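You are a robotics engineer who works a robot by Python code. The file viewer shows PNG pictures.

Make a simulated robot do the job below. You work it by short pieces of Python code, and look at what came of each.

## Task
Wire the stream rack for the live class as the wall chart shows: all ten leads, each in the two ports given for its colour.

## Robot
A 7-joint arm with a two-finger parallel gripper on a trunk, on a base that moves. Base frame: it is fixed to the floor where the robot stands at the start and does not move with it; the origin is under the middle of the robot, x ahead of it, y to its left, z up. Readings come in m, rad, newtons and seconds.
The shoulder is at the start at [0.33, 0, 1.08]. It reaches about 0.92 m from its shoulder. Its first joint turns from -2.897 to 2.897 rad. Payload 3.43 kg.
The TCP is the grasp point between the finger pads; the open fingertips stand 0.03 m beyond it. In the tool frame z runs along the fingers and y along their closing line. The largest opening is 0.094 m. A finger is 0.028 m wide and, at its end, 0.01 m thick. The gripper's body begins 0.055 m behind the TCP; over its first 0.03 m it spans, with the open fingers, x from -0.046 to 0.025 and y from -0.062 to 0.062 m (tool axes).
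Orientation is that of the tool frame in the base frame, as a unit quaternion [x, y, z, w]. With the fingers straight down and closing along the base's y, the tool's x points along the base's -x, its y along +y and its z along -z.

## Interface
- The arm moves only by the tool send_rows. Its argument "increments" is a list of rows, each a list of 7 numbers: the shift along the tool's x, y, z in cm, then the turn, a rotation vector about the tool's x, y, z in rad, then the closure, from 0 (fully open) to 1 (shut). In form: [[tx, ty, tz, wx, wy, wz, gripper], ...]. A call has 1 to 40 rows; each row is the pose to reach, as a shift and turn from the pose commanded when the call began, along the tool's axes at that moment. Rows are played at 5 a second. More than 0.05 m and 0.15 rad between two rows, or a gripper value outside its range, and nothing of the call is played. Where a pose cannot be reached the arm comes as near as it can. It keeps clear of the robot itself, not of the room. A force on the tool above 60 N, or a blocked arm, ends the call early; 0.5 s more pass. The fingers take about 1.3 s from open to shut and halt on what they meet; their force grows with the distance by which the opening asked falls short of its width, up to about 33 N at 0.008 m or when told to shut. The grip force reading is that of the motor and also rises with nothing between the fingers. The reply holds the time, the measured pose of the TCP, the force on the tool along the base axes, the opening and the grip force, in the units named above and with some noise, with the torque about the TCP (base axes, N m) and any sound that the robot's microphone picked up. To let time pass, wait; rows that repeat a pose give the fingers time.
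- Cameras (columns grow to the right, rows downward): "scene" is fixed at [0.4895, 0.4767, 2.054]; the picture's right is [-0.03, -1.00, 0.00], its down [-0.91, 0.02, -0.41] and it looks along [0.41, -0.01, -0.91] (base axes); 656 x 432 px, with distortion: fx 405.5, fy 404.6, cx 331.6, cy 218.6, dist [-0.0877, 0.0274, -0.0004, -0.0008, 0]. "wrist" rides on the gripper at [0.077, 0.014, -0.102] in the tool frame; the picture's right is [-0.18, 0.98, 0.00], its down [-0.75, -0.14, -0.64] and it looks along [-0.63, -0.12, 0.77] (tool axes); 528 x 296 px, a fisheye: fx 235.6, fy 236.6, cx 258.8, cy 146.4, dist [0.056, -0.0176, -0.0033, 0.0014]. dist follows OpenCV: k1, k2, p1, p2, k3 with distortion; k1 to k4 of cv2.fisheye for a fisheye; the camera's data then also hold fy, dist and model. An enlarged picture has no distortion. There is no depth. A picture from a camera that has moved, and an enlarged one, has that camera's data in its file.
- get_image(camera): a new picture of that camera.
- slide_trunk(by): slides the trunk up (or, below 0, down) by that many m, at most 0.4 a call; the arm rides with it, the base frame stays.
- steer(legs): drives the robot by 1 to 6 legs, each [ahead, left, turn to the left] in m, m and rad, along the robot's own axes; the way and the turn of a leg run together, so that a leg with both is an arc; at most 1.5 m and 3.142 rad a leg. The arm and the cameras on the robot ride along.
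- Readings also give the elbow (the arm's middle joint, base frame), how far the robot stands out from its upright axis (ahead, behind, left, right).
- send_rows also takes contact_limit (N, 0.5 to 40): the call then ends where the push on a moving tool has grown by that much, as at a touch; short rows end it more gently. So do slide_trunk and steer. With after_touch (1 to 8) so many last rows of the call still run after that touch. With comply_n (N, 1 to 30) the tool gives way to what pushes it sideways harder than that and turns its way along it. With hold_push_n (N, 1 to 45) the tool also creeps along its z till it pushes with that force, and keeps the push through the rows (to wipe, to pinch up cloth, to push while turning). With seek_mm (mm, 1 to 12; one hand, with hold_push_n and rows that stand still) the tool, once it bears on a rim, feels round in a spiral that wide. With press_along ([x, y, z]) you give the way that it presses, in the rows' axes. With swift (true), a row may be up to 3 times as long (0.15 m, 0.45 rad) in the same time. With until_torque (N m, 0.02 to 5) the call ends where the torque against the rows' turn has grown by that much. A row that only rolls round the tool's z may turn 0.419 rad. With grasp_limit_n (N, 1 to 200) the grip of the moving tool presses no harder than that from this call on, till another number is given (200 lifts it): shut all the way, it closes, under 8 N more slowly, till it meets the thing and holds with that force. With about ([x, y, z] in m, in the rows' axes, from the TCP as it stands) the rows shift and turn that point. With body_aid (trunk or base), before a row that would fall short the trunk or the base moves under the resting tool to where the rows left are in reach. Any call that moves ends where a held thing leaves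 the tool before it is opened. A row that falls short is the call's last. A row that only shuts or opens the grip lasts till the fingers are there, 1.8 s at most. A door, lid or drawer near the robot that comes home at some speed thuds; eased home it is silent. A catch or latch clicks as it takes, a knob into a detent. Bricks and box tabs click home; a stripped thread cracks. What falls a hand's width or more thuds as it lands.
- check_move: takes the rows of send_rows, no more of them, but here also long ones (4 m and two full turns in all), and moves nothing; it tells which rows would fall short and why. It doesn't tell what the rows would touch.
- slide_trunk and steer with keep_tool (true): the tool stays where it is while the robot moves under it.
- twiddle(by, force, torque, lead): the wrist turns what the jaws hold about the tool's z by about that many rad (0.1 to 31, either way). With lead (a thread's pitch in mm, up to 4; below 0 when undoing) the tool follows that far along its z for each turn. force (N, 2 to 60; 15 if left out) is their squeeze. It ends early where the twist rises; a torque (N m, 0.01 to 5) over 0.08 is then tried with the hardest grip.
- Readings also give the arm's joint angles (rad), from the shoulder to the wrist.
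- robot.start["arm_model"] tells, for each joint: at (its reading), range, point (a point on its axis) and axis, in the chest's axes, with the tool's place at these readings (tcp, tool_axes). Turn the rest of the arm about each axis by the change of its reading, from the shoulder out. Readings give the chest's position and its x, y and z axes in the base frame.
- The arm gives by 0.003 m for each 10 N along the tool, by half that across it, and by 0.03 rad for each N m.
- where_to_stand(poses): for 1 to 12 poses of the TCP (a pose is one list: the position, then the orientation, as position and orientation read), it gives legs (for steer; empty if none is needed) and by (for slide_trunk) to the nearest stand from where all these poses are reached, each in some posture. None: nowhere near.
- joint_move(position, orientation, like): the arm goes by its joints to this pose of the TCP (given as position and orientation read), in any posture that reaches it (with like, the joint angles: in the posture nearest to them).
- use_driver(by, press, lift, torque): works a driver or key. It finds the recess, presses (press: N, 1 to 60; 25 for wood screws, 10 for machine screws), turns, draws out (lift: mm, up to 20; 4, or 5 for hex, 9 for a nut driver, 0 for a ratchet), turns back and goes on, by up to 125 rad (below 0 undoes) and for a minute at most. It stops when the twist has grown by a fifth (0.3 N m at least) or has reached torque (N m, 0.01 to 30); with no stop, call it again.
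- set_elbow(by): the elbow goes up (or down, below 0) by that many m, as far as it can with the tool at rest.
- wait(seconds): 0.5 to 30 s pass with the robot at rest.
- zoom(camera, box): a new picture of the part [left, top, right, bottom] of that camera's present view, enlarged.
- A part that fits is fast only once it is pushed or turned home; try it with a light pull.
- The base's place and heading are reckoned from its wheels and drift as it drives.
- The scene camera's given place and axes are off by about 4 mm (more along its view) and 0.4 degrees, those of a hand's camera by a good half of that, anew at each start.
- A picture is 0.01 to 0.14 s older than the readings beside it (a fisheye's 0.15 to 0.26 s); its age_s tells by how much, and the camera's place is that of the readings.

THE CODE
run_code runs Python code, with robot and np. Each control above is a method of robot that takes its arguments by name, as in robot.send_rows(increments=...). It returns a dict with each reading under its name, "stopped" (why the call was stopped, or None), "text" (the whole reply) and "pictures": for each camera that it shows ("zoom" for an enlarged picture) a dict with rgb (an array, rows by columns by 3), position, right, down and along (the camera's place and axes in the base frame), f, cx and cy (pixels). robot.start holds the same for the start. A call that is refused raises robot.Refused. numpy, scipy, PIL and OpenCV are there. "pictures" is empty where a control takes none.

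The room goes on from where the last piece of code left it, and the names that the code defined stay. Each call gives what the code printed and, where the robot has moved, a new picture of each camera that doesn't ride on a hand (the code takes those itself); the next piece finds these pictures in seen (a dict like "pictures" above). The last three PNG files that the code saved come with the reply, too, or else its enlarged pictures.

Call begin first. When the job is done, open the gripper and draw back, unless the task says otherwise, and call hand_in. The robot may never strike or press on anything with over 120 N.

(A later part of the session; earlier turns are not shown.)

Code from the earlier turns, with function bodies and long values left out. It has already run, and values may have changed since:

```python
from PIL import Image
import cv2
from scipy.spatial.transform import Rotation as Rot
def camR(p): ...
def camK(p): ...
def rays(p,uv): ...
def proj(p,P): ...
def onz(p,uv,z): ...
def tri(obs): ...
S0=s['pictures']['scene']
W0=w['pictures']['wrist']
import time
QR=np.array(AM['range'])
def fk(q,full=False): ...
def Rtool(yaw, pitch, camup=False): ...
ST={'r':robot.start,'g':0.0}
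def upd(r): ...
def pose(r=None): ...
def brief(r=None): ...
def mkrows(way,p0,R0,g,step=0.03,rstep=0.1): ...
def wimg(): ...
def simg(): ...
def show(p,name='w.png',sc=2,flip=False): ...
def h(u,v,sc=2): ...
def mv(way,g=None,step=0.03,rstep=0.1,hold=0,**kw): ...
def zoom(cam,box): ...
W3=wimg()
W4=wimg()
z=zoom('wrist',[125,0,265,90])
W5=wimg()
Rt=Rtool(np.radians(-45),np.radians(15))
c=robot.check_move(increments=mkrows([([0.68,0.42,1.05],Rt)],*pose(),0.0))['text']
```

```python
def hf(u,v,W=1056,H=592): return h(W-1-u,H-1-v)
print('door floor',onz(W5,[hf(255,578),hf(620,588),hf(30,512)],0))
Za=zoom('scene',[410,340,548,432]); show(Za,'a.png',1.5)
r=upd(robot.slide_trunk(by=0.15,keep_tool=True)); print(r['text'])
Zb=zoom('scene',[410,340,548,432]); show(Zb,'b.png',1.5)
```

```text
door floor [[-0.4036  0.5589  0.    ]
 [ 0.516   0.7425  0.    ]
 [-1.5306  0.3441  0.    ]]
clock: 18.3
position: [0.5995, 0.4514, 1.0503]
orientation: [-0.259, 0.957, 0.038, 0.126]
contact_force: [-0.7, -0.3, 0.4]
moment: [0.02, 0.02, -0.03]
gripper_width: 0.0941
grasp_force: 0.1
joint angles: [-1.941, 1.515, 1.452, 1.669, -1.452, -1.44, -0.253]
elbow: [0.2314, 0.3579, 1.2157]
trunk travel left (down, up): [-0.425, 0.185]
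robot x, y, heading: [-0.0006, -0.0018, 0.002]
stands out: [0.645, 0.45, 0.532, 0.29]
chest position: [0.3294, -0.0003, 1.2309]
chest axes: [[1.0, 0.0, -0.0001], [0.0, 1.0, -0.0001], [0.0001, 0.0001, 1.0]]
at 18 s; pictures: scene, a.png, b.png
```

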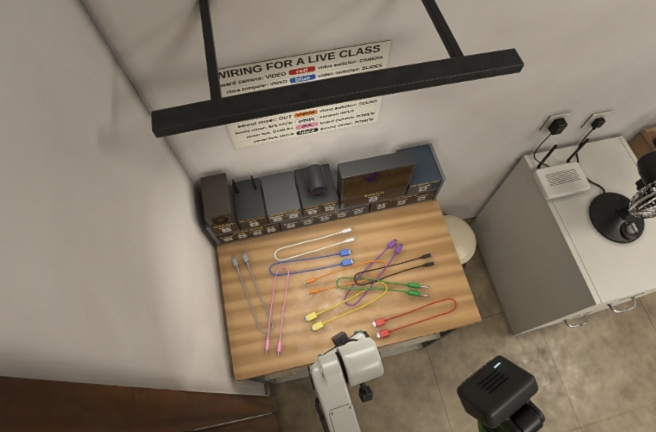

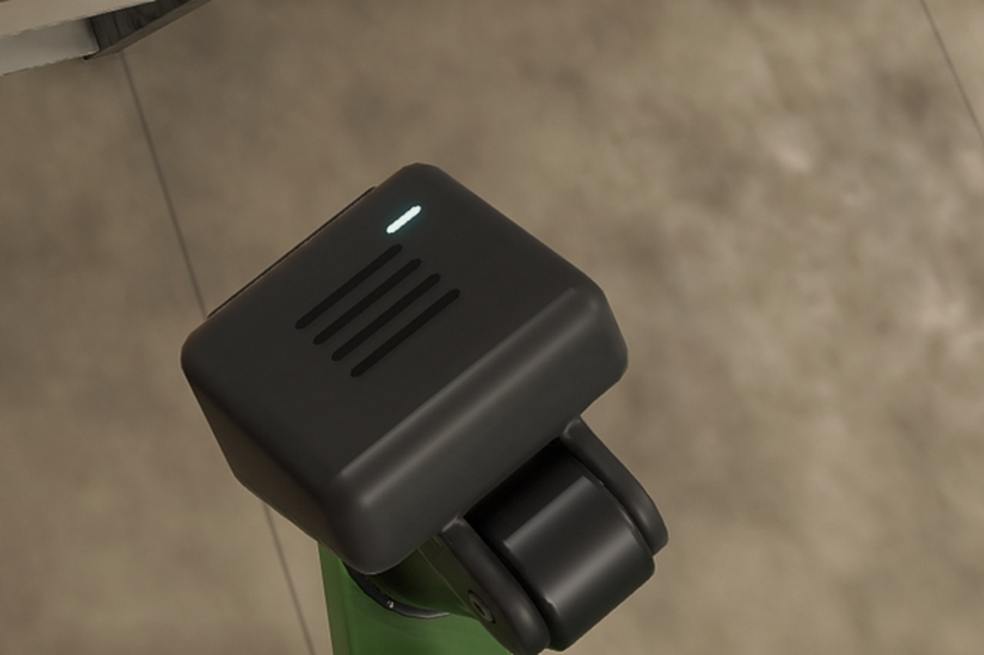

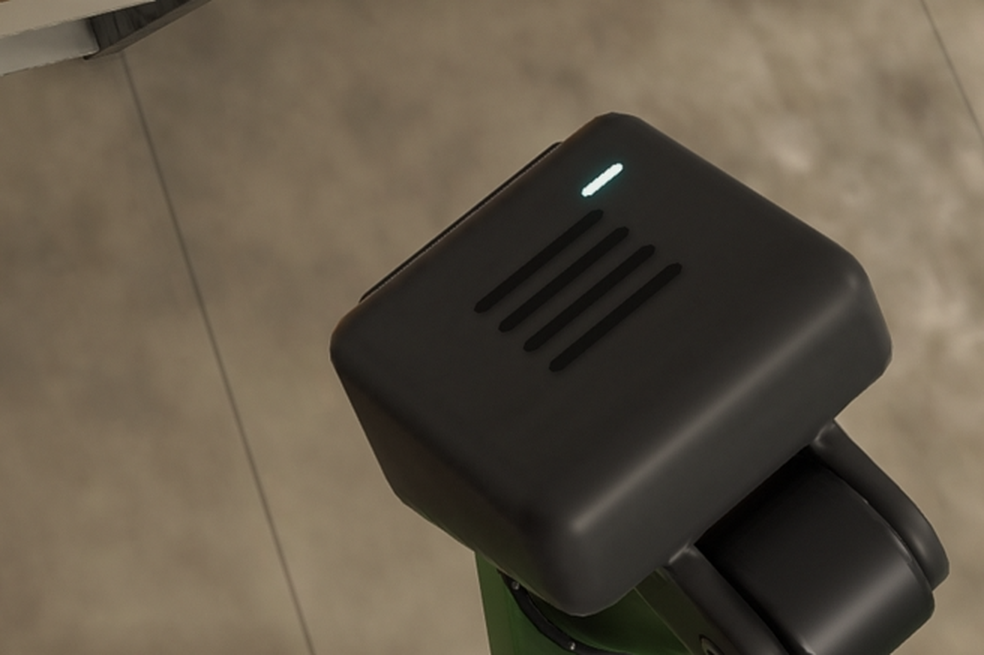

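```python
Zb2=dict(Zb); Zb2['position']=Zb['position']-[0,0,0.152]
print('head led (chest z 1.079)',tri([(Za,h(404,219,1.5)),(Zb2,h(602,180,1.5))]))
def ik(Tt,qi,qpref=None,iters=80,wn=0.3):
    q=np.array(qi,float)
    for it in range(iters):
        T,pts,axs=fk(q,True)
        e=np.r_[Tt[:3,3]-T[:3,3],Rot.from_matrix(Tt[:3,:3]@T[:3,:3].T).as_rotvec()*0.3]
        J=np.r_[np.cross(axs,T[:3,3]-pts).T,axs.T*0.3]
        Ji=J.T@np.linalg.inv(J@J.T+1e-4*np.eye(6))
        dq=Ji@e
        if qpref is not None and it<iters-15:
            dq+=(np.eye(7)-Ji@J)@((np.array(qpref)-q)*np.array([.3,0,1,0,.3,0,0]))*wn
        m=np.abs(dq).max()
        if m>0.3: dq*=0.3/m
        q=np.clip(q+dq,QR[:,0],QR[:,1])
    return q,np.linalg.norm(e)
# chest-aligned test: x forward (toward rack), y left
def test(d,y0,zc,verbose=False):
    tg=[('portL',-0.02,0.35,0.85,0),('portR',-0.02,-0.35,0.85,0),('upL',-0.02,0.35,0.915,0),('upR',-0.02,-0.35,0.915,0),('mid',-0.02,0,0.85,0),
        ('red',-0.40,-0.05,0.815,90),('yel',-0.33,0.13,0.815,95),('pink',-0.37,0.27,0.815,165),('grey',-0.07,0.33,0.815,0),('white',-0.05,-0.06,0.815,-88),('green',-0.29,-0.22,0.815,-105),('black',-0.19,-0.28,0.815,-90)]
    for n,x,y,z,yw in tg:
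        Tt=np.eye(4); Tt[:3,:3]=Rtool(np.radians(yw),np.radians(25)); Tt[:3,3]=[d+x,y-y0,z-zc]
        q,e=ik(Tt,[-np.arctan2(y-y0,d+x),0.5,0,1.2,0,-1.2,-np.radians(yw)*0.9],[0]*7)
        _,pts,_=fk(q,True)
        print(f'{n:6s} e={e:.4f}',q.round(2),'elbow',(pts[3]+[-d,y0,zc]).round(2))
for d,y0,zc in [(0.60,0.0,1.30),(0.62,0.03,1.24)]:
    print(d,y0,zc); test(d,y0,zc)
```

```text
head led (chest z 1.079) (array([0.5271, 0.2104, 1.2288]), [array([-0.2024, -0.6734]), array([0.2706, 0.8164])])
0.6 0.0 1.3
portL  e=0.0000 [-0.66  0.71 -0.13  0.9  -0.22 -1.29  0.8 ] elbow [-0.39  0.17  1.04]
portR  e=0.0000 [ 0.47  0.71  0.09  0.99  0.17 -1.33 -0.56] elbow [-0.36 -0.13  1.04]
upL    e=0.0000 [-0.65  0.73 -0.14  1.07 -0.21 -1.47  0.75] elbow [-0.39  0.17  1.05]
upR    e=0.0000 [ 0.46  0.73  0.1   1.16  0.16 -1.51 -0.53] elbow [-0.35 -0.13  1.05]
mid    e=0.0000 [-0.11  0.36 -0.03  1.53 -0.05 -1.45  0.13] elbow [-0.44  0.02  0.97]
red    e=0.0103 [ 0.19 -0.37  0.12  2.32  0.52 -2.01 -1.67] elbow [-0.7   0.01  0.94]
yel    e=0.0000 [-0.23 -0.24 -0.11  2.21  0.41 -1.84 -1.18] elbow [-0.65 -0.01  0.93]
pink   e=0.0473 [-0.61  0.08 -0.22  1.9   0.48 -2.01 -1.83] elbow [-0.55  0.04  0.93]
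grey   e=0.0000 [-0.67  0.52 -0.15  1.12 -0.24 -1.33  0.83] elbow [-0.43  0.14  1.  ]
white  e=0.0000 [-0.11  0.51 -0.08  1.11 -0.4  -1.68  1.68] elbow [-0.39  0.03  0.99]
green  e=0.0000 [ 0.17 -0.01  0.05  1.83 -0.45 -1.81  1.5 ] elbow [-0.57 -0.01  0.93]
black  e=0.0000 [ 0.28  0.24  0.04  1.52 -0.42 -1.62  1.2 ] elbow [-0.48 -0.04  0.95]
0.62 0.03 1.24
portL  e=0.0000 [-0.6   0.72 -0.12  1.06 -0.2  -1.44  0.7 ] elbow [-0.4   0.19  0.99]
portR  e=0.0000 [ 0.5   0.86  0.09  0.91  0.16 -1.39 -0.57] elbow [-0.35 -0.12  1.03]
upL    e=0.0000 [-0.59  0.77 -0.13  1.18 -0.19 -1.6   0.66] elbow [-0.39  0.19  1.  ]
upR    e=0.0000 [ 0.49  0.89  0.1   1.04  0.15 -1.55 -0.54] elbow [-0.35 -0.12  1.04]
mid    e=0.0000 [-0.06  0.46 -0.01  1.56 -0.02 -1.59  0.07] elbow [-0.42  0.04  0.92]
red    e=0.0801 [-0.18 -0.28  0.55  2.42  0.71 -2.01 -1.5 ] elbow [-0.69 -0.    0.87]
yel    e=0.0198 [-0.21 -0.14 -0.03  2.33  0.49 -2.01 -1.16] elbow [-0.64  0.03  0.87]
pink   e=0.1268 [-0.35  0.14 -0.38  2.07  0.6  -2.01 -1.76] elbow [-0.55  0.07  0.88]
grey   e=0.0000 [-0.6   0.54 -0.14  1.28 -0.22 -1.48  0.72] elbow [-0.44  0.16  0.94]
white  e=0.0000 [-0.05  0.59 -0.08  1.16 -0.4  -1.77  1.58] elbow [-0.38  0.05  0.95]
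green  e=0.0000 [ 0.25  0.12  0.05  1.87 -0.47 -1.93  1.35] elbow [-0.54  0.01  0.88]
black  e=0.0000 [ 0.33  0.36  0.03  1.54 -0.42 -1.72  1.11] elbow [-0.46 -0.03  0.91]
at 18 s; pictures: none, as the robot has not moved
```

```python
for z in (0.1,0.2,0.3): print(onz(W0,[h(190,87),h(360,10),h(150,62)],z))
r=upd(robot.slide_trunk(by=0.10)); brief()
def chestT(r=None):
    r=r or ST['r']; T=np.eye(4); T[:3,:3]=Rot.from_matrix(np.array(r['chest axes']).T).as_matrix(); T[:3,3]=r['chest position']; return T
def mkT(p,R):
    T=np.eye(4); T[:3,:3]=R; T[:3,3]=p; return T
Tt=mkT([0.70,-0.03,1.0],Rtool(0,np.radians(15)))
q,e=ik(np.linalg.inv(chestT())@Tt,[0,0.3,0,1.6,0,-1.5,0],[0]*7); print(q,e)
qa=np.array(ST['r']['joint angles'])
for t in np.linspace(0,1,6):
    T,pts,_=fk(qa+(q-qa)*t,True); c=chestT()[:3,3]; print(T[:3,3]+c,pts[3]+c,pts[5]+c)
```

```text
[[ 0.214  -0.2956  0.1   ]
 [ 0.1909  0.1691  0.1   ]
 [ 0.1128 -0.3818  0.1   ]]
[[ 0.2087 -0.2151  0.2   ]
 [ 0.1879  0.2024  0.2   ]
 [ 0.1178 -0.2925  0.2   ]]
[[ 0.2034 -0.1345  0.3   ]
 [ 0.185   0.2358  0.3   ]
 [ 0.1228 -0.2032  0.3   ]]
t 20.1 p [0.5988 0.451  1.1508] z [ 0.2214  0.138  -0.9654] F [-0.7, 0.5, 0.7] w 0.0941 gf 0.1 q [-1.941, 1.522, 1.454, 1.669, -1.459, -1.438, -0.253] stop None
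[-0.0809  0.1129 -0.034   2.3625 -0.0326 -2.0071  0.0923] 0.0753924814975892
[0.5976 0.4505 1.1515] [0.2301 0.3582 1.3159] [0.5523 0.4219 1.3494]
[0.7591 0.3133 1.1738] [0.3645 0.3548 1.2235] [0.6625 0.2947 1.3536]
[0.8381 0.1762 1.1929] [0.472  0.2845 1.1364] [0.7045 0.1794 1.3483]
[0.8548 0.0702 1.1772] [0.5186 0.1744 1.0602] [0.709 0.089 1.32 ]
[0.8217 0.0003 1.112 ] [0.4922 0.0674 1.001 ] [0.6893 0.0186 1.2675]
[ 0.7378 -0.0261  1.0191] [0.4082 0.0068 0.9651] [ 0.6452 -0.03    1.202 ]
at 20 s; pictures: scene
```

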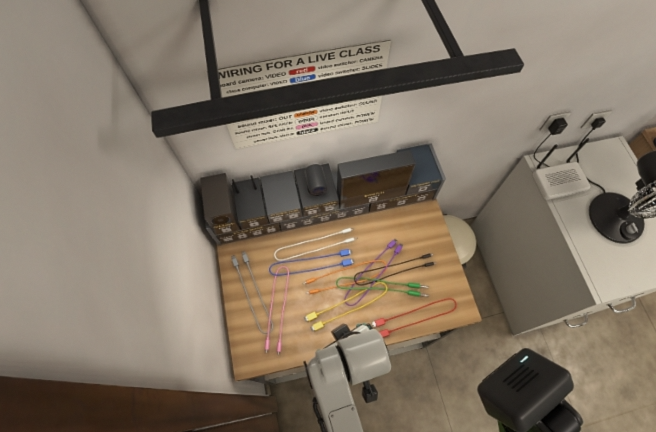

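```python
Tt=mkT([0.76,0.0,1.0],Rtool(0,np.radians(35)))
q,e=ik(np.linalg.inv(chestT())@Tt,[0,0.3,0,1.6,0,-1.5,0],[0]*7); print(q,e)
r=upd(robot.joint_move(position=[float(x) for x in Tt[:3,3]],orientation=[float(x) for x in Rot.from_matrix(Tt[:3,:3]).as_quat()],like=[float(x) for x in q])); print(r['text'])
```

```text
[-0.1619  0.0325 -0.0483  2.3096 -0.1205 -1.7404  0.1535] 1.1826449520316073e-16
clock: 22.7
position: [0.7599, -0.0007, 0.9993]
orientation: [0.002, 0.954, 0.002, 0.299]
contact_force: [0.6, -0.7, -0.3]
moment: [0.01, 0.0, 0.0]
gripper_width: 0.0941
grasp_force: 0.1
joint angles: [-1.316, 0.7, 1.524, 2.243, -0.461, -1.602, -0.59]
elbow: [0.4267, 0.2222, 1.046]
trunk travel left (down, up): [-0.525, 0.085]
robot x, y, heading: [-0.0006, -0.0018, 0.002]
stands out: [0.789, 0.45, 0.304, 0.29]
chest position: [0.3296, -0.0009, 1.3294]
chest axes: [[1.0, 0.0, -0.0002], [0.0, 1.0, -0.0001], [0.0002, 0.0001, 1.0]]
at 23 s; pictures: scene
```

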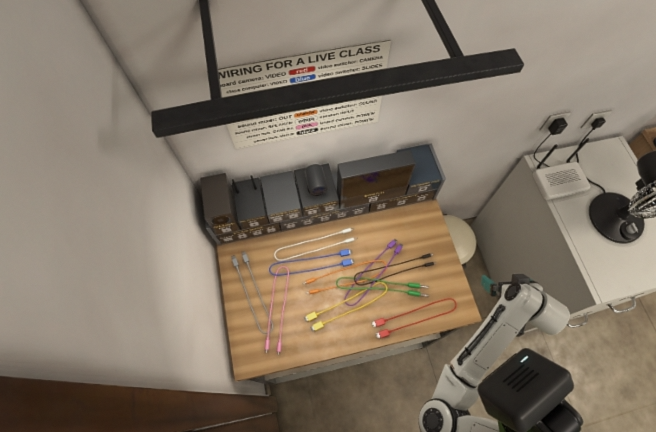

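```python
r=upd(robot.set_elbow(by=-0.1)); print(r['text'])
```

```text
clock: 25.8
position: [0.7598, -0.0002, 0.9993]
orientation: [0.001, 0.954, 0.001, 0.299]
contact_force: [-0.3, 0.1, 0.4]
moment: [-0.01, 0.0, 0.02]
gripper_width: 0.0941
grasp_force: 0.2
joint angles: [-0.44, 0.035, 0.237, 2.309, -0.124, -1.744, 0.143]
elbow: [0.3801, 0.0132, 0.96]
trunk travel left (down, up): [-0.525, 0.085]
robot x, y, heading: [-0.0006, -0.0018, 0.002]
stands out: [0.789, 0.45, 0.291, 0.29]
chest position: [0.3302, 0.0002, 1.3292]
chest axes: [[1.0, 0.0, -0.0002], [0.0, 1.0, 0.0], [0.0002, 0.0, 1.0]]
at 26 s; pictures: scene
```

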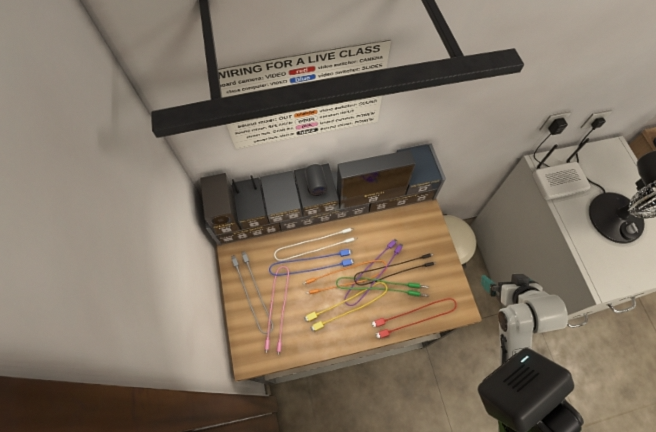

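```python
SZ0=[]
for v in (165,225,285,335):
    for u in (200,290,380):
        SZ0.append(zoom('scene',[u,v,u+110,v+73]))
r=upd(robot.steer(legs=[[0,0,0.194],[0.0,0.238,0],[0.176,0,0]],contact_limit=20)); print(r['text'])
show(wimg(),'a.png',flip=True)
```

```text
clock: 36.8
position: [0.8715, 0.413, 1.0002]
orientation: [-0.091, 0.95, 0.029, 0.298]
contact_force: [-0.6, -0.5, -0.3]
moment: [0.0, 0.0, 0.0]
gripper_width: 0.0941
grasp_force: 0.2
joint angles: [-0.442, 0.035, 0.239, 2.309, -0.124, -1.744, 0.143]
elbow: [0.4911, 0.3513, 0.962]
trunk travel left (down, up): [-0.525, 0.085]
robot x, y, heading: [0.1213, 0.2642, 0.2]
stands out: [0.789, 0.45, 0.32, 0.305]
chest position: [0.4485, 0.3296, 1.329]
chest axes: [[0.981, 0.194, 0.0001], [-0.194, 0.981, 0.0], [-0.0001, 0.0, 1.0]]
at 37 s; pictures: scene, a.png
```

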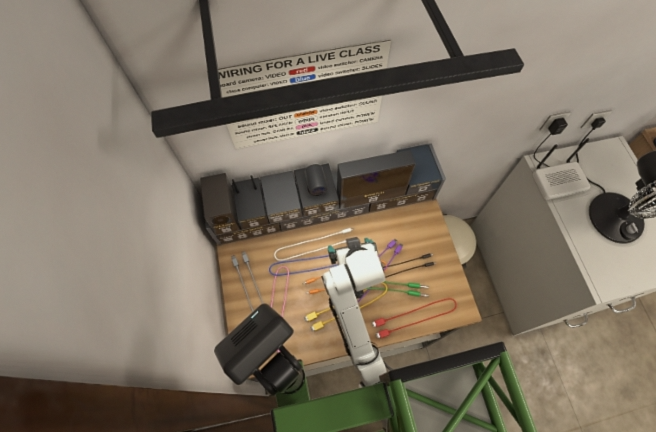

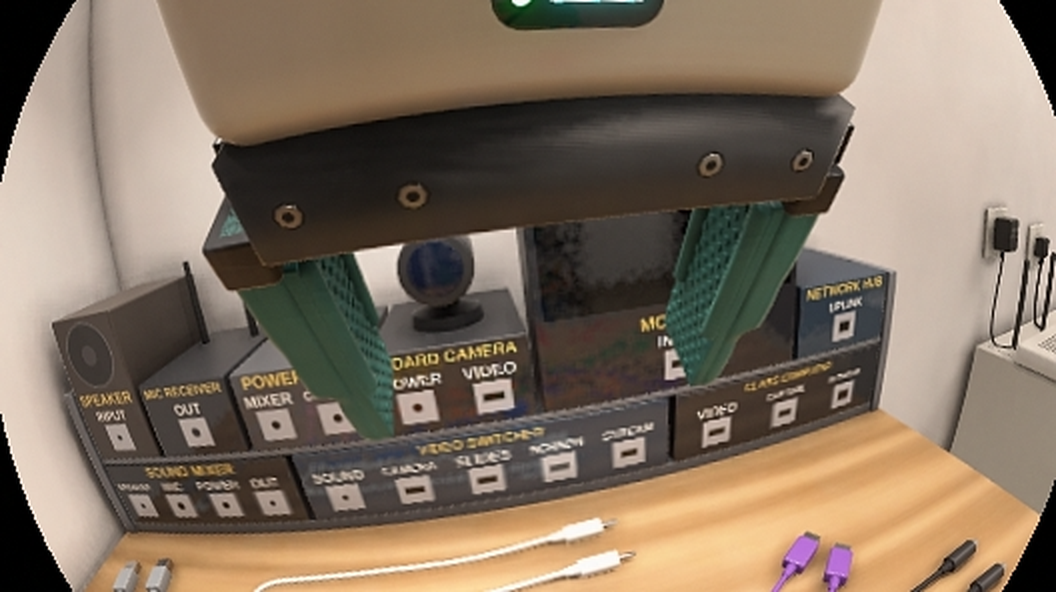

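```python
for i in range(4):
    r=upd(robot.wait(seconds=0.5)); w=wimg(); print(r['position'],r['orientation'],r['joint angles'],r.get('mean force'),w['position'],w['along'],w['right'])
for i in range(3):
    w=wimg(); print(w['position'],w['along'],w['right'])
W7=wimg()
z=zoom('wrist',[240,25,340,110]); show(z,'a.png',2,True); print({a:b for a,b in z.items() if a!='rgb'},z['rgb'].shape)
z=zoom('wrist',[380,20,480,100]); show(z,'b.png',2,True); print({a:b for a,b in z.items() if a!='rgb'},z['rgb'].shape)
```

```text
[0.8717, 0.413, 1.0] [-0.091, 0.95, 0.029, 0.298] [-0.442, 0.035, 0.239, 2.309, -0.124, -1.744, 0.143] [-0.1, 0.07, -0.03] [0.7491 0.4025 1.0412] [ 0.9605  0.0678 -0.27  ] [-0.0405  0.9936  0.1049]
[0.8716, 0.413, 1.0] [-0.091, 0.95, 0.029, 0.298] [-0.442, 0.035, 0.239, 2.309, -0.124, -1.744, 0.143] [-0.05, 0.23, 0.25] [0.749  0.4025 1.0412] [ 0.9605  0.0677 -0.27  ] [-0.0405  0.9936  0.1049]
[0.8716, 0.413, 1.0] [-0.091, 0.95, 0.029, 0.298] [-0.442, 0.035, 0.239, 2.309, -0.124, -1.744, 0.143] [0.13, 0.27, -0.15] [0.749  0.4025 1.0412] [ 0.9605  0.0678 -0.27  ] [-0.0405  0.9936  0.1049]
[0.8716, 0.413, 1.0] [-0.091, 0.95, 0.029, 0.298] [-0.442, 0.035, 0.239, 2.309, -0.124, -1.744, 0.143] [-0.13, -0.18, -0.05] [0.749  0.4025 1.0412] [ 0.9605  0.0678 -0.27  ] [-0.0405  0.9936  0.1049]
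[0.749  0.4025 1.0412] [ 0.9605  0.0678 -0.27  ] [-0.0405  0.9936  0.1049]
[0.749  0.4025 1.0412] [ 0.9605  0.0678 -0.27  ] [-0.0405  0.9936  0.1049]
[0.749  0.4025 1.0412] [ 0.9605  0.0678 -0.27  ] [-0.0405  0.9936  0.1049]
{'position': array([0.749 , 0.4025, 1.0412]), 'right': array([-0.0405,  0.9936,  0.1049]), 'down': array([ 0.2755, -0.0899,  0.9571]), 'along': array([ 0.9605,  0.0678, -0.27  ]), 'f': 1113.9, 'cx': 96.2, 'cy': 671.2, 'age_s': 0.224} (528, 528, 3)
{'position': array([0.749 , 0.4025, 1.0412]), 'right': array([-0.0405,  0.9936,  0.1049]), 'down': array([ 0.2755, -0.0899,  0.9571]), 'along': array([ 0.9605,  0.0678, -0.27  ]), 'f': 573.3, 'cx': -323.1, 'cy': 567.6, 'age_s': 0.224} (528, 528, 3)
at 39 s; pictures: scene, a.png, b.png
```

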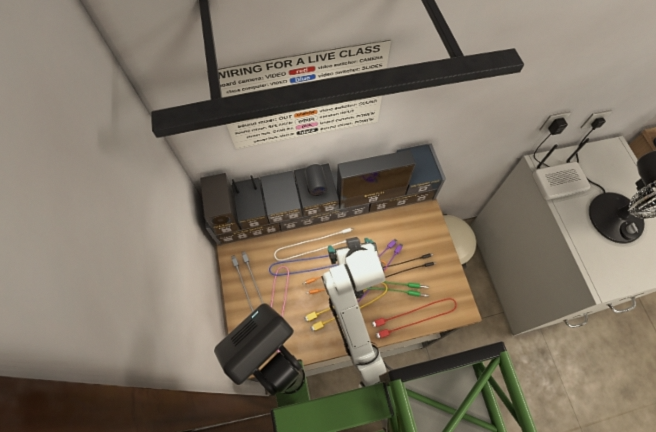

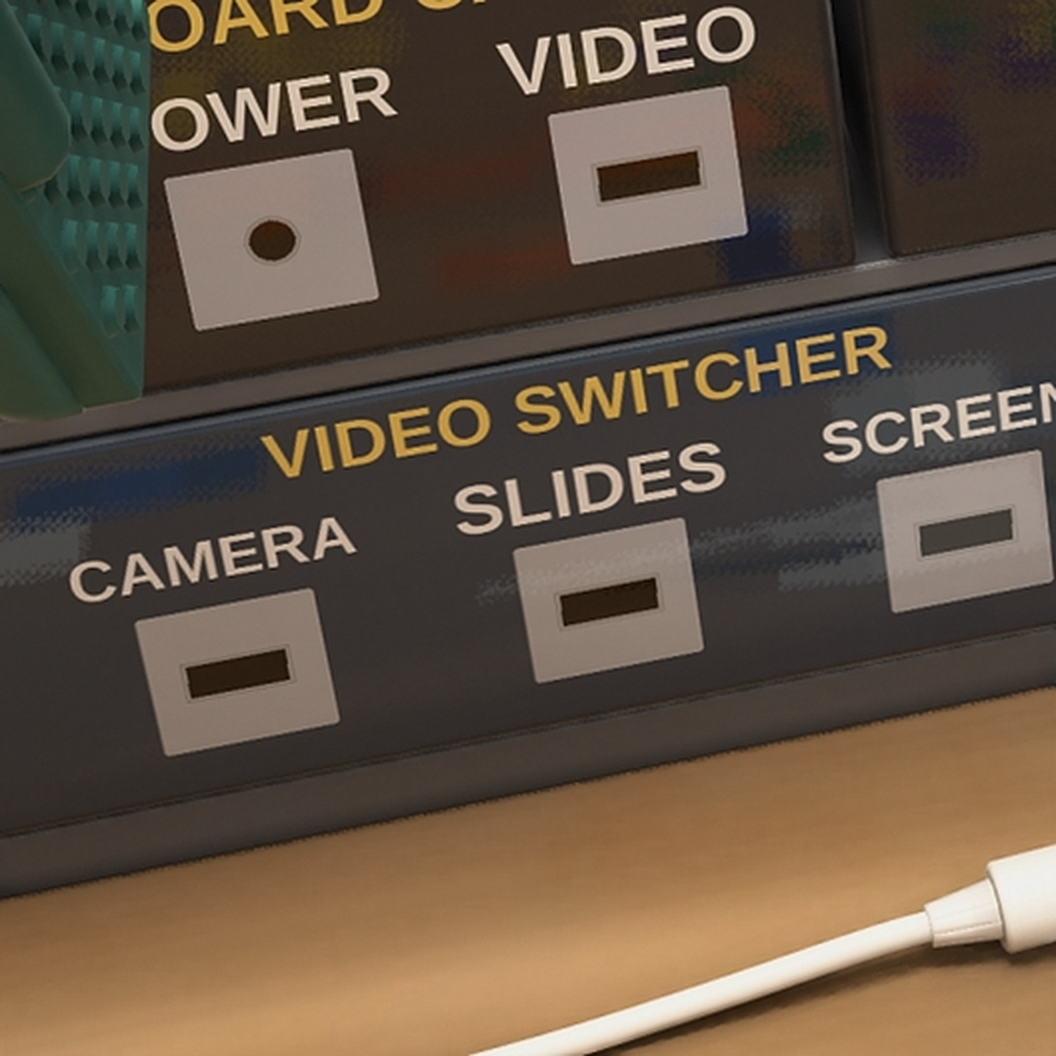

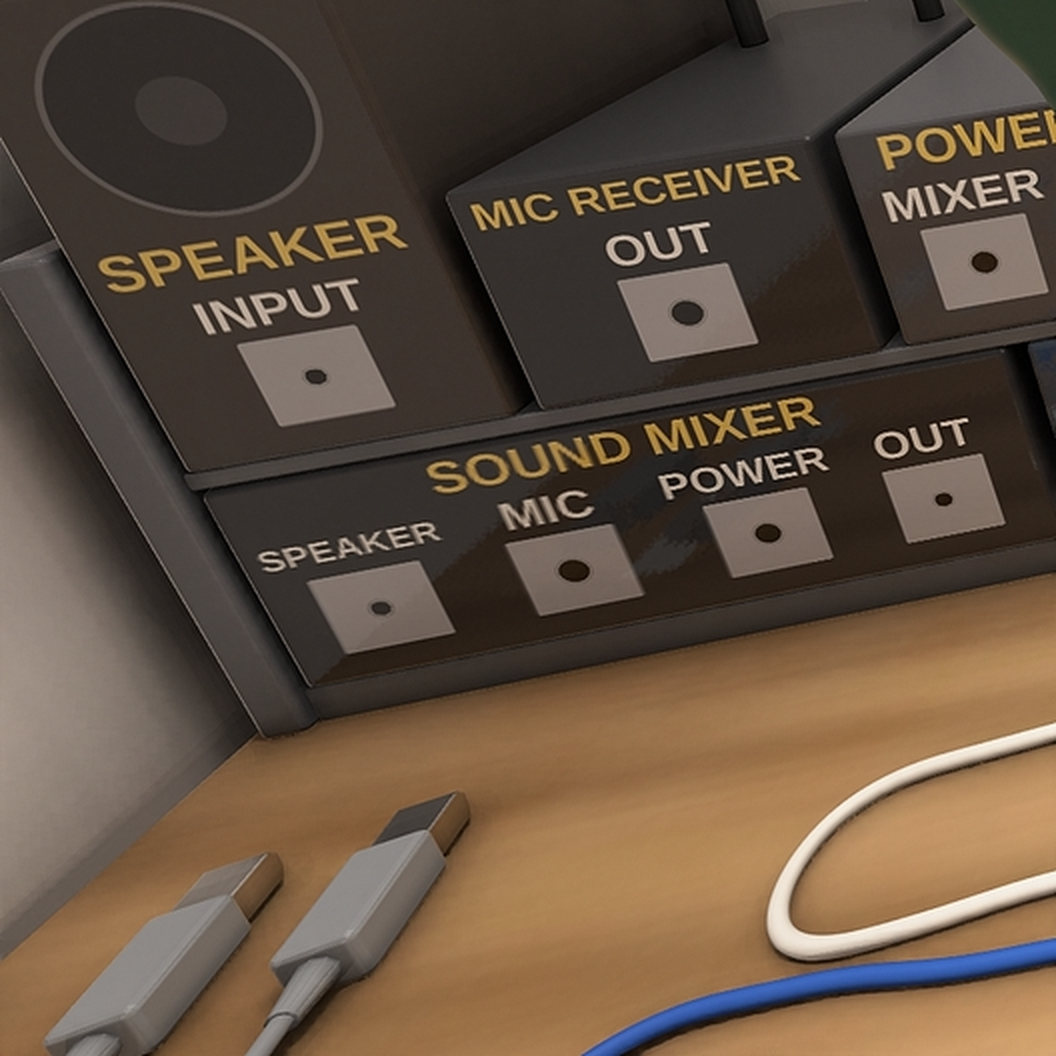

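```python
from scipy.ndimage import map_coordinates, gaussian_filter1d, gaussian_filter
from scipy.optimize import least_squares
KF={'yaw':np.radians(11.2),'O':np.array([1.044,0.47,0.785])}
def KR(): return Rot.from_euler('z',KF['yaw']).as_matrix()
def K2B(P): return np.array(P,float)@KR().T+KF['O']
def B2K(P): return (np.array(P,float)-KF['O'])@KR()
def onface(p,uv,x=0.0):
    d=rays(p,uv)@KR(); c=B2K(p['position']); t=(x-c[0])/d[:,0]; return c+d*t[:,None]
pix={'mx_spk':(142,505),'mx_mic':(180,505),'mx_pow':(224,505),'mx_out':(272,503),'sw_snd':(345,497),'sw_cam':(414,490),'sw_sli':(487,480),'sw_scr':(560,467),'sw_str':(628,453),'pc_vid':(716,432),'pc_cap':(784,412),'pc_net':(842,393),
'spk_in':(120,438),'mic_out':(197,433),'hub_mix':(277,425),'hub_cam':(338,418),'cam_pow':(417,408),'cam_vid':(494,396),'mon_in':(678,364),'net_up':(844,326)}
PORT={k:onface(W7,[hf(*v)])[0] for k,v in pix.items()}
for k,v in PORT.items(): print(k,v)
CC={'r':np.zeros(3),'t':np.zeros(3)}
def cor(p,cc=None):
    cc=cc or CC
    R=camR(p); q=dict(p); q['position']=p['position']+R@cc['t']; R2=R@Rot.from_rotvec(cc['r']).as_matrix()
    q['right'],q['down'],q['along']=R2.T; return q
def rectify(p,o,ex,ey,nx,ny):
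    # o: base point of pixel (0,0); ex, ey: base step per pixel
    X,Y=np.meshgrid(np.arange(nx),np.arange(ny)); P=o+X[...,None]*ex+Y[...,None]*ey
    uv=proj(p,P.reshape(-1,3)).reshape(ny,nx,2).astype(np.float32)
    return cv2.remap(p['rgb'],uv[...,0],uv[...,1],cv2.INTER_CUBIC,borderValue=(0,0,0))
def zoom_at(cam,ref,Pb,margin=0):
    uv=proj(ref,Pb); lo=uv.min(0)-margin; hi=uv.max(0)+margin
    H,W=ref['rgb'].shape[:2]
    lo=np.maximum(lo,0); hi=np.minimum(hi,[W,H])
    return zoom(cam,[lo[0],lo[1],hi[0],hi[1]])
def face_patch(pc,Pk,half=0.022,res=0.0002):
    n=int(2*half/res)+1; R=KR()
    return rectify(pc,K2B(Pk+np.array([0,half,half])),-R[:,1]*res,-R[:,2]*res,n,n)
def detect_plate(pc,Pk,half=0.022,res=0.0002):
    im=face_patch(pc,Pk,half,res); g=gaussian_filter(im.astype(float).mean(2),1.0); n=len(g); c=n//2
    gx=np.gradient(g,axis=1); gy=np.gradient(g,axis=0)
    # coarse: box matched filter on edges
    hw,hh=int(round(PW/2/res)),int(round(PH/2/res))
    ker=np.zeros((2*hh+1,2*hw+1),np.float32); kx=ker.copy(); ky=ker.copy(); kx[:,:4]=1;kx[:,-4:]=-1;ky[:4]=1;ky[-4:]=-1
    sc=cv2.filter2D(gx,-1,kx)+cv2.filter2D(gy,-1,ky)
    m=int(0.007/res); sub=sc[c-m:c+m+1,c-m:c+m+1]; j,i=np.unravel_index(sub.argmax(),sub.shape); cy,cx=c-m+j,c-m+i
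    lines=[];worst=0
    for G,c0,c1,h0,h1 in ((gx,cx,cy,hw,hh),(gy.T,cy,cx,hh,hw)):
        for sg in (1,-1):
            pts=[]
            for t in range(c1-h1+10,c1+h1-9,2):
                a=c0-sg*h0; w=7
                if a-w-1<0 or a+w+2>n or t<0 or t>=n: return None,im
                v=sg*G[t,a-w:a+w+1]; k=v.argmax()
                if 1<k<2*w-1 and v[k]>2.5:
                    s=np.maximum(v[k-2:k+3],0); pts.append((t,a-w+k+(s*np.arange(-2,3)).sum()/s.sum()))
            pts=np.array(pts)
            if len(pts)<0.8*(h1-10): return None,im
            f=np.polyfit(pts[:,0],pts[:,1],1); e=np.abs(np.polyval(f,pts[:,0])-pts[:,1]); worst=max(worst,np.sqrt((e**2).mean())); lines.append(f)
    if worst>0.5: return None,im
    out=[]
    for a in lines[:2]:
        for b in lines[2:]:
            y=(b[0]*a[1]+b[1])/(1-a[0]*b[0]); x=a[0]*y+a[1]; out.append(Pk+np.array([0,half-x*res,half-y*res]))
    return np.array(out),im   # left-top, left-bottom, right-top, right-bottom
PW,PH=0.026,0.024
t0=time.time(); ims=[]
for k,P in PORT.items():
    Z=zoom_at('wrist',W7,K2B([P+[0,a,b] for a in(-.022,.022) for b in(-.022,.022)]))
    c,im=detect_plate(Z,P); ims.append(im)
    if c is not None: print(k,c.mean(0),(c[0]-c[3])[1:])
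print(time.time()-t0)
def sheet(ims,cols,name):
    hh=max(i.shape[0] for i in ims); ww=max(i.shape[1] for i in ims); rows=-(-len(ims)//cols)
    S=np.zeros((rows*hh,cols*ww,3),np.uint8)
    for n,i in enumerate(ims): S[n//cols*hh:n//cols*hh+i.shape[0],n%cols*ww:n%cols*ww+i.shape[1]]=i
    Image.fromarray(S).save(name)
sheet(ims,5,'a.png')
```

```text
mx_spk [0.     0.33   0.0322]
mx_mic [0.     0.2826 0.0326]
mx_pow [0.     0.2343 0.0319]
mx_out [0.     0.1866 0.0319]
sw_snd [0.     0.1212 0.0327]
sw_cam [0.     0.0646 0.0323]
sw_sli [0.     0.0071 0.0322]
sw_scr [ 0.     -0.0506  0.0327]
sw_str [ 0.     -0.1063  0.0329]
pc_vid [ 0.     -0.1853  0.0329]
pc_cap [ 0.     -0.2558  0.0341]
pc_net [ 0.     -0.3267  0.0353]
spk_in [0.     0.3174 0.1018]
mic_out [0.    0.23  0.102]
hub_mix [0.     0.1559 0.1028]
hub_cam [0.     0.1063 0.1031]
cam_pow [0.     0.047  0.1031]
cam_vid [ 0.     -0.0087  0.1036]
mon_in [ 0.     -0.1489  0.1032]
net_up [ 0.     -0.3178  0.1044]
mx_mic [0.     0.2818 0.0332] [0.0268 0.0245]
mx_pow [0.     0.2327 0.0335] [0.0268 0.0245]
mx_out [0.     0.1865 0.0336] [0.0268 0.0245]
sw_snd [0.     0.1216 0.0339] [0.0267 0.0245]
sw_cam [0.     0.0647 0.0341] [0.0267 0.0244]
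sw_sli [0.     0.0078 0.0343] [0.0266 0.0245]
sw_scr [ 0.     -0.0491  0.0346] [0.0266 0.0245]
sw_str [ 0.     -0.106   0.0348] [0.0266 0.0244]
pc_vid [ 0.     -0.1843  0.0351] [0.0267 0.0245]
pc_cap [ 0.     -0.2547  0.0354] [0.0264 0.0245]
pc_net [ 0.     -0.3259  0.0357] [0.0265 0.0245]
spk_in [0.     0.3176 0.1039] [0.0268 0.0246]
mic_out [0.     0.2309 0.1041] [0.0267 0.0246]
hub_mix [0.     0.1572 0.1044] [0.0267 0.0246]
cam_pow [0.     0.0472 0.1048] [0.0267 0.0245]
cam_vid [ 0.     -0.0078  0.105 ] [0.0267 0.0245]
net_up [ 0.     -0.3161  0.1061] [0.0265 0.0245]
32.36511039733887
at 39 s; pictures: a.png
```

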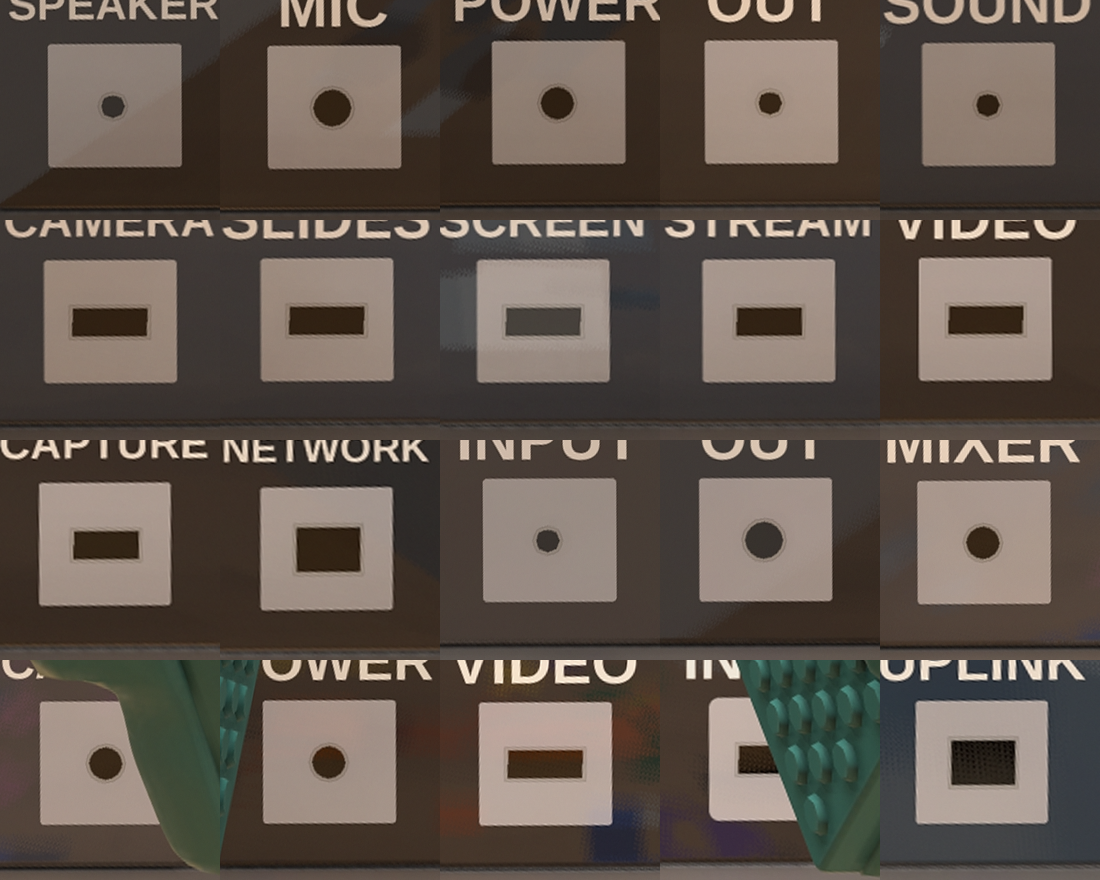

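```python
PW,PH=0.0265,0.0243
def RK(yaw=0,tilt=25,roll=0):
    return Rtool(KF['yaw']+np.radians(yaw),np.radians(tilt))@Rot.from_euler('z',np.radians(roll)).as_matrix()
def kb(r=None):
    r=r or ST['r']; p,R=pose(r); Rk=KR().T@R
    yw=np.degrees(np.arctan2(-Rk[0,1],Rk[1,1]))
    print('t',r['clock'],'K',B2K(p),'yaw %.1f tilt %.1f'%(yw,np.degrees(np.arccos(-Rk[2,2]))),'F',(np.array(r.get('mean force',r['contact_force']))@KR()).round(1),'w',r['gripper_width'],'gf',r['grasp_force'],'q',np.round(r['joint angles'],2),'elb',B2K(r['elbow']).round(2),'stop',r['stopped'], [ (k,v) for k,v in r.items() if 'sound' in k or 'hear' in k])
def goto(Pk,R,g=None,fix=1,step=0.03,rstep=0.1,tol=0.0004,**kw):
    pb=K2B(Pk)
    r=mv([(pb,R)],g,step,rstep,hold=1,**kw)
    for i in range(fix):
        if r['stopped']: break
        p,R1=pose()
        if np.linalg.norm(p-pb)<tol and Rot.from_matrix(R1.T@R).magnitude()<0.004: break
        if np.linalg.norm(p-pb)>0.015: print('FAR',np.linalg.norm(p-pb)); break
        r=mv([(pb,R)],g,step,rstep,hold=1,**kw)
    return r
OBS=[]
def survey(maxn=8,names=None):
    w=wimg(); wc=cor(w); cand=[]
    for k,P in PORT.items():
        if names and k not in names: continue
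        uv=proj(wc,K2B([P+[0,a,b] for a in(-.018,.018) for b in(-.018,.018)]))
        if (uv[:,0].min()>90 and uv[:,0].max()<430 and uv[:,1].min()>2 and uv[:,1].max()<175): cand.append((abs(uv[:,0].mean()-260),k))
    got=[]
    for _,k in sorted(cand)[:maxn]:
        P=PORT[k]
        Z=zoom_at('wrist',wc,K2B([P+[0,a,b] for a in(-.022,.022) for b in(-.022,.022)])); Zc=cor(Z)
        c,im=detect_plate(Zc,P)
        if c is not None:
            OBS.append((k,Z,proj(Zc,K2B(c)))); got.append(k)
    return got
print(survey())
for v in [([-0.16,0.0,0.10],0,25,0),([-0.16,-0.2,0.10],0,25,0),([-0.10,-0.27,0.08],0,25,0)]:
    goto(v[0],RK(*v[1:])); kb(); print(B2K(pose()[0])-v[0]); print(survey())
```

```text
['sw_scr', 'cam_vid', 'sw_sli', 'sw_str', 'cam_pow', 'sw_cam', 'pc_vid']
t 40.7 K [-0.1609 -0.0021  0.1014] yaw 0.2 tilt 25.0 F [-0.9 -0.3 -0.3] w 0.0941 gf 0.0 q [-0.44  0.03  0.22  1.98 -0.1  -1.58  0.2 ] elb [-0.57 -0.01  0.18] stop None []
[-0.0009 -0.0021  0.0014]
['sw_scr', 'sw_sli', 'sw_cam', 'mx_out']
t 43.0 K [-0.1609 -0.2008  0.1002] yaw -1.0 tilt 24.9 F [-0.2 -0.5  0.2] w 0.0941 gf 0.0 q [-0.12  0.15  0.45  1.89  0.06 -1.61 -0.31] elb [-0.52 -0.03  0.18] stop None []
[-0.0009 -0.0008  0.0002]
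['pc_cap', 'pc_vid']
t 44.9 K [-0.1015 -0.2685  0.0795] yaw -0.2 tilt 25.0 F [-0.5  0.7 -0.2] w 0.0941 gf 0.0 q [ 0.06  0.4   0.46  1.52  0.04 -1.5  -0.52] elb [-0.44 -0.05  0.21] stop None []
[-0.0015  0.0015 -0.0005]
['pc_cap', 'pc_net']
at 45 s; pictures: scene, 129_zoom.png, 130_zoom.png, 131_zoom.png
```

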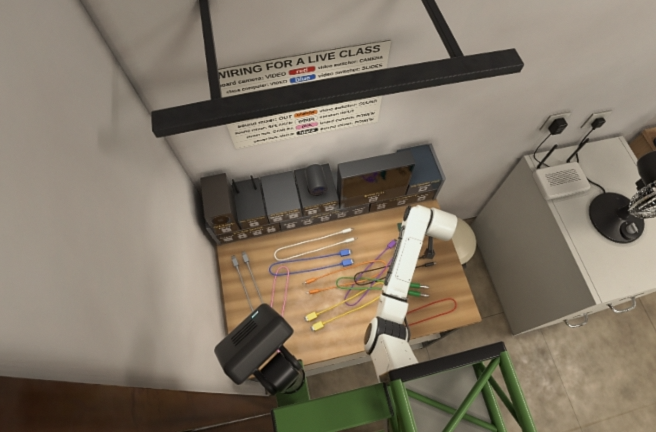

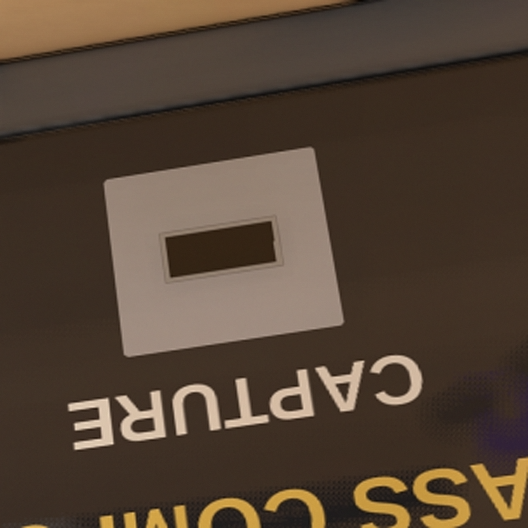

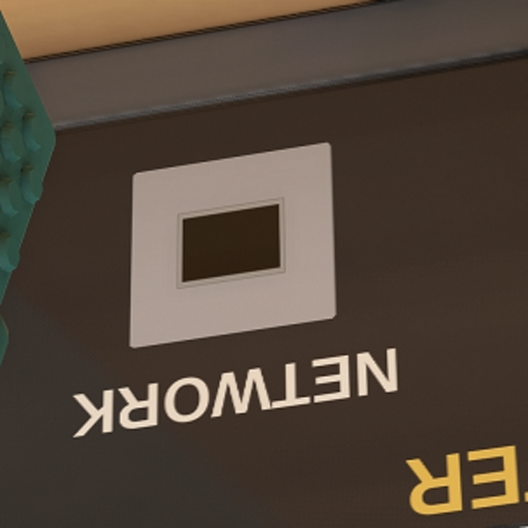

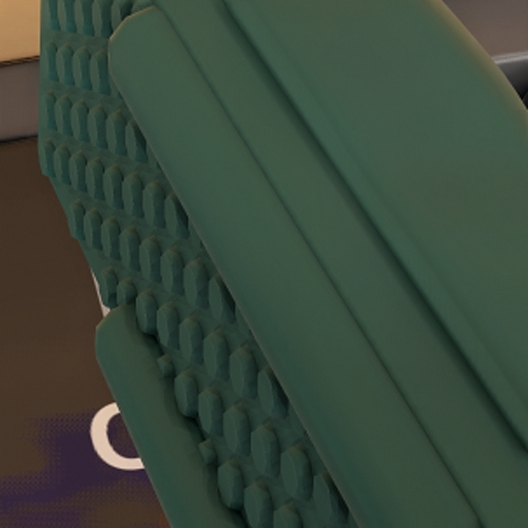

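```python
def step(dk,n=1,hold=1,rv=(0,0,0),**kw):
    p,R=pose(); d=R.T@(KR()@np.array(dk,float))*100; w=R.T@(KR()@np.array(rv,float))
    rows=[[float(x) for x in np.r_[d*i/n,w*i/n,ST['g']]] for i in range(1,n+1)]
    return upd(robot.send_rows(increments=rows+[rows[-1]]*hold,**kw))
def wait(s=0.5): return upd(robot.wait(seconds=s))
def pk(): return B2K(pose()[0])
a=pk(); Ra=pose()[1]
def pr(tag): print(tag,((pk()-a)*1000).round(2),np.degrees(KR().T@Rot.from_matrix(pose()[1]@Ra.T).as_rotvec()).round(2),ST['r']['clock'])
wait(); pr('w'); wait(); pr('w')
step([0,0.03,0],2); pr('+30y'); wait(); pr('w'); wait(); pr('w')
for i in range(4): step([0,0.0005,0]); pr('+.5y')
for i in range(8): step([0,-0.0005,0]); pr('-.5y')
step([0,-0.028,0],2); pr('-28y'); wait(); pr('w')
for i in range(4): step([0,0,0.0005]); pr('+.5z')
for i in range(6): step([0,0,-0.0005]); pr('-.5z')
for i in range(3): step([0,0,0]); pr('0')
```

```text
w [-0.02 -0.1   0.  ] [0. 0. 0.] 45.4
w [ 0.1  -0.02  0.  ] [0. 0. 0.] 45.9
+30y [-0.07 27.95 -0.7 ] [-0.09  0.01 -0.14] 46.8
w [-0.07 27.95 -0.6 ] [0. 0. 0.] 47.3
w [ 0.02 27.93 -0.5 ] [0. 0. 0.] 47.8
+.5y [ 0.02 27.93 -0.5 ] [0. 0. 0.] 48.3
+.5y [ 1.35 30.52 -0.1 ] [0. 0. 0.] 48.8
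+.5y [ 1.24 30.44 -0.1 ] [0. 0. 0.] 49.3
+.5y [ 1.02 32.42  1.  ] [0. 0. 0.] 50.1
-.5y [ 1.11 32.4   1.1 ] [0. 0. 0.] 50.5
-.5y [-0.15 29.59  0.3 ] [0. 0. 0.] 51.0
-.5y [-0.04 29.67  0.4 ] [0. 0. 0.] 51.5
-.5y [ 1.61 28.22  0.1 ] [0. 0. 0.] 52.0
-.5y [ 1.71 28.2   0.1 ] [0. 0. 0.] 52.5
-.5y [ 0.3  27.77  0.9 ] [0. 0. 0.] 53.0
-.5y [ 0.32 27.87  1.  ] [0. 0. 0.] 53.5
-.5y [ 1.58 26.5   1.  ] [0. 0. 0.] 54.0
-28y [ 1.44 -3.04  1.2 ] [0. 0. 0.] 55.0
w [ 1.46 -2.94  1.3 ] [0. 0. 0.] 55.5
+.5z [-0.08 -0.9   0.9 ] [0. 0. 0.] 56.1
+.5z [ 0.02 -0.92  1.  ] [0. 0. 0.] 56.6
+.5z [ 1.57 -1.33  2.3 ] [0. 0. 0.] 57.1
+.5z [ 1.67 -1.35  2.3 ] [0. 0. 0.] 57.6
-.5z [ 1.67 -1.35  2.3 ] [0. 0. 0.] 58.1
-.5z [ 1.77 -1.37  1.8 ] [0. 0. 0.] 58.6
-.5z [1.61 0.4  1.1 ] [0. 0. 0.] 59.4
-.5z [1.82 0.45 0.6 ] [0. 0. 0.] 59.9
-.5z [ 1.29 -0.15 -0.2 ] [0. 0. 0.] 60.4
-.5z [ 1.49 -0.19 -0.6 ] [0. 0. 0.] 60.9
0 [ 1.49 -0.19 -0.5 ] [0. 0. 0.] 61.4
0 [ 1.49 -0.19 -0.5 ] [0. 0. 0.] 61.9
0 [ 1.49 -0.19 -0.5 ] [0. 0. 0.] 62.4
at 62 s; pictures: scene
```

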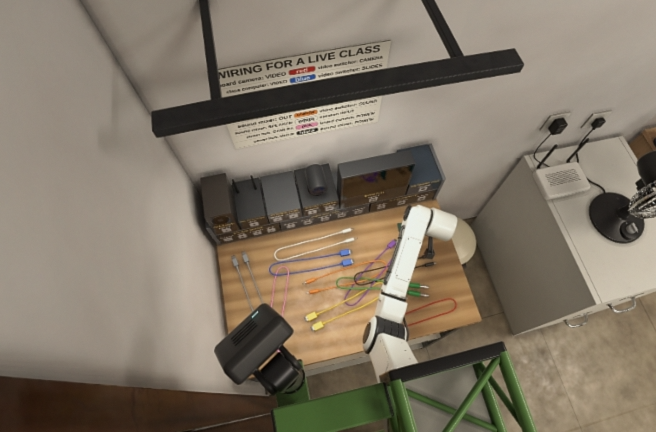

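```python
a=pk()
def pr2(tag):
    r=ST['r']; w=wimg()
    print(tag,((pk()-a)*1000).round(1),r['joint angles'],r['chest position'],r['robot x, y, heading'],w['along'],w['right'])
pr2('0')
for i in range(8): step([0.0005,0,0]); pr2('+.5x')
for i in range(6): step([-0.002,0,0]); pr2('-2x')
for i in range(4): step([0,0.0002,0]); pr2('+.2y')
print(ST['r']['text'])
```

```text
0 [0. 0. 0.] [0.038, 0.405, 0.501, 1.517, 0.03, -1.501, -0.532] [0.4488, 0.3296, 1.3291] [0.1213, 0.2641, 0.2] [ 0.9008  0.0561 -0.4306] [-0.0225  0.9963  0.0826]
+.5x [-0.4 -1.6 -1.3] [0.038, 0.405, 0.501, 1.515, 0.03, -1.499, -0.532] [0.4488, 0.3296, 1.3291] [0.1213, 0.2641, 0.2] [ 0.9008  0.0562 -0.4307] [-0.0225  0.9963  0.0826]
+.5x [-0.4 -1.6 -1.2] [0.038, 0.405, 0.501, 1.515, 0.03, -1.499, -0.532] [0.4488, 0.3296, 1.3291] [0.1213, 0.2641, 0.2] [ 0.9008  0.0562 -0.4305] [-0.0226  0.9963  0.0826]
+.5x [1.2 0.3 1.4] [0.04, 0.408, 0.499, 1.511, 0.03, -1.499, -0.534] [0.4488, 0.3296, 1.3291] [0.1213, 0.2641, 0.2] [ 0.9014  0.056  -0.4293] [-0.0229  0.9964  0.0821]
+.5x [ 1.3 -0.7 -0.1] [0.038, 0.408, 0.499, 1.511, 0.028, -1.497, -0.531] [0.4488, 0.3296, 1.3291] [0.1213, 0.2641, 0.2] [ 0.9011  0.0577 -0.4298] [-0.0245  0.9963  0.0823]
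+.5x [ 2.5  0.2 -0.5] [0.04, 0.412, 0.497, 1.506, 0.028, -1.496, -0.531] [0.4488, 0.3296, 1.3291] [0.1213, 0.2641, 0.2] [ 0.901   0.0563 -0.4301] [-0.0231  0.9964  0.0819]
+.5x [ 2.5  0.1 -0.4] [0.04, 0.412, 0.497, 1.506, 0.028, -1.496, -0.531] [0.4488, 0.3296, 1.3291] [0.1213, 0.2641, 0.2] [ 0.9011  0.0561 -0.43  ] [-0.023   0.9964  0.0818]
+.5x [ 2.4  0.1 -0.5] [0.04, 0.412, 0.497, 1.506, 0.028, -1.496, -0.531] [0.4488, 0.3296, 1.3291] [0.1213, 0.2641, 0.2] [ 0.901   0.0561 -0.43  ] [-0.023   0.9964  0.0818]
+.5x [ 4.5 -0.2  0.2] [0.042, 0.415, 0.497, 1.503, 0.026, -1.496, -0.532] [0.4488, 0.3296, 1.3291] [0.1213, 0.2641, 0.2] [ 0.9002  0.0555 -0.4319] [-0.0222  0.9964  0.0818]
-2x [ 1.5 -0.1 -1.2] [0.04, 0.41, 0.497, 1.51, 0.028, -1.497, -0.531] [0.4487, 0.3296, 1.3292] [0.1213, 0.2641, 0.2] [ 0.9003  0.0576 -0.4314] [-0.0242  0.9963  0.0824]
-2x [-1.2 -1.1  0.6] [0.04, 0.405, 0.499, 1.518, 0.03, -1.501, -0.532] [0.4487, 0.3296, 1.3292] [0.1213, 0.2641, 0.2] [ 0.9007  0.0558 -0.4307] [-0.0228  0.9964  0.0816]
-2x [-1.5 -0.7  1. ] [0.038, 0.4, 0.501, 1.525, 0.033, -1.503, -0.531] [0.4487, 0.3296, 1.3292] [0.1213, 0.2641, 0.2] [ 0.9003  0.055  -0.4318] [-0.0218  0.9964  0.0814]
-2x [-3.3 -0.9 -0.1] [0.038, 0.394, 0.503, 1.532, 0.035, -1.506, -0.532] [0.4488, 0.3296, 1.3292] [0.1213, 0.2641, 0.2] [ 0.9002  0.0556 -0.4318] [-0.0226  0.9965  0.0812]
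-2x [-5.5 -0.7 -1.1] [0.035, 0.389, 0.503, 1.539, 0.037, -1.508, -0.532] [0.4487, 0.3296, 1.3292] [0.1213, 0.2641, 0.2] [ 0.9004  0.0567 -0.4313] [-0.0233  0.9964  0.0821]
-2x [-8.3 -1.1  0.1] [0.037, 0.386, 0.504, 1.546, 0.038, -1.513, -0.534] [0.4487, 0.3296, 1.3292] [0.1213, 0.2641, 0.2] [ 0.9005  0.0573 -0.4309] [-0.0243  0.9964  0.0816]
+.2y [-8.3 -1.   0. ] [0.035, 0.386, 0.504, 1.546, 0.038, -1.513, -0.532] [0.4488, 0.3296, 1.3291] [0.1213, 0.2641, 0.2] [ 0.9005  0.0572 -0.431 ] [-0.0243  0.9964  0.0815]
+.2y [-8.3 -1.   0. ] [0.035, 0.386, 0.504, 1.546, 0.038, -1.513, -0.532] [0.4488, 0.3296, 1.3291] [0.1213, 0.2641, 0.2] [ 0.9005  0.0572 -0.431 ] [-0.0242  0.9964  0.0814]
+.2y [-8.7 -0.2  1. ] [0.033, 0.384, 0.503, 1.546, 0.038, -1.511, -0.531] [0.4488, 0.3296, 1.3291] [0.1213, 0.2641, 0.2] [ 0.9012  0.0562 -0.4298] [-0.023   0.9964  0.0819]
+.2y [-8.8 -0.2  0.9] [0.033, 0.384, 0.503, 1.546, 0.038, -1.511, -0.531] [0.4488, 0.3296, 1.3291] [0.1213, 0.2641, 0.2] [ 0.9011  0.0563 -0.43  ] [-0.0231  0.9964  0.0818]
clock: 71.7
position: [0.9895, 0.1851, 0.8649]
orientation: [-0.093, 0.972, 0.024, 0.215]
contact_force: [0.0, 0.1, 0.2]
moment: [0.03, 0.02, -0.02]
gripper_width: 0.0941
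grasp_force: 0.1
joint angles: [0.033, 0.384, 0.503, 1.546, 0.038, -1.511, -0.531]
elbow: [0.6168, 0.3377, 0.9986]
joints allow a turn about the tool's z of: [4.712, -2.618]
trunk travel left (down, up): [-0.525, 0.085]
robot x, y, heading: [0.1213, 0.2641, 0.2]
stands out: [0.859, 0.45, 0.32, 0.309]
chest position: [0.4488, 0.3296, 1.3291]
chest axes: [[0.981, 0.1939, -0.0002], [-0.1939, 0.981, 0.0], [0.0002, 0.0, 1.0]]
at 72 s; pictures: scene
```

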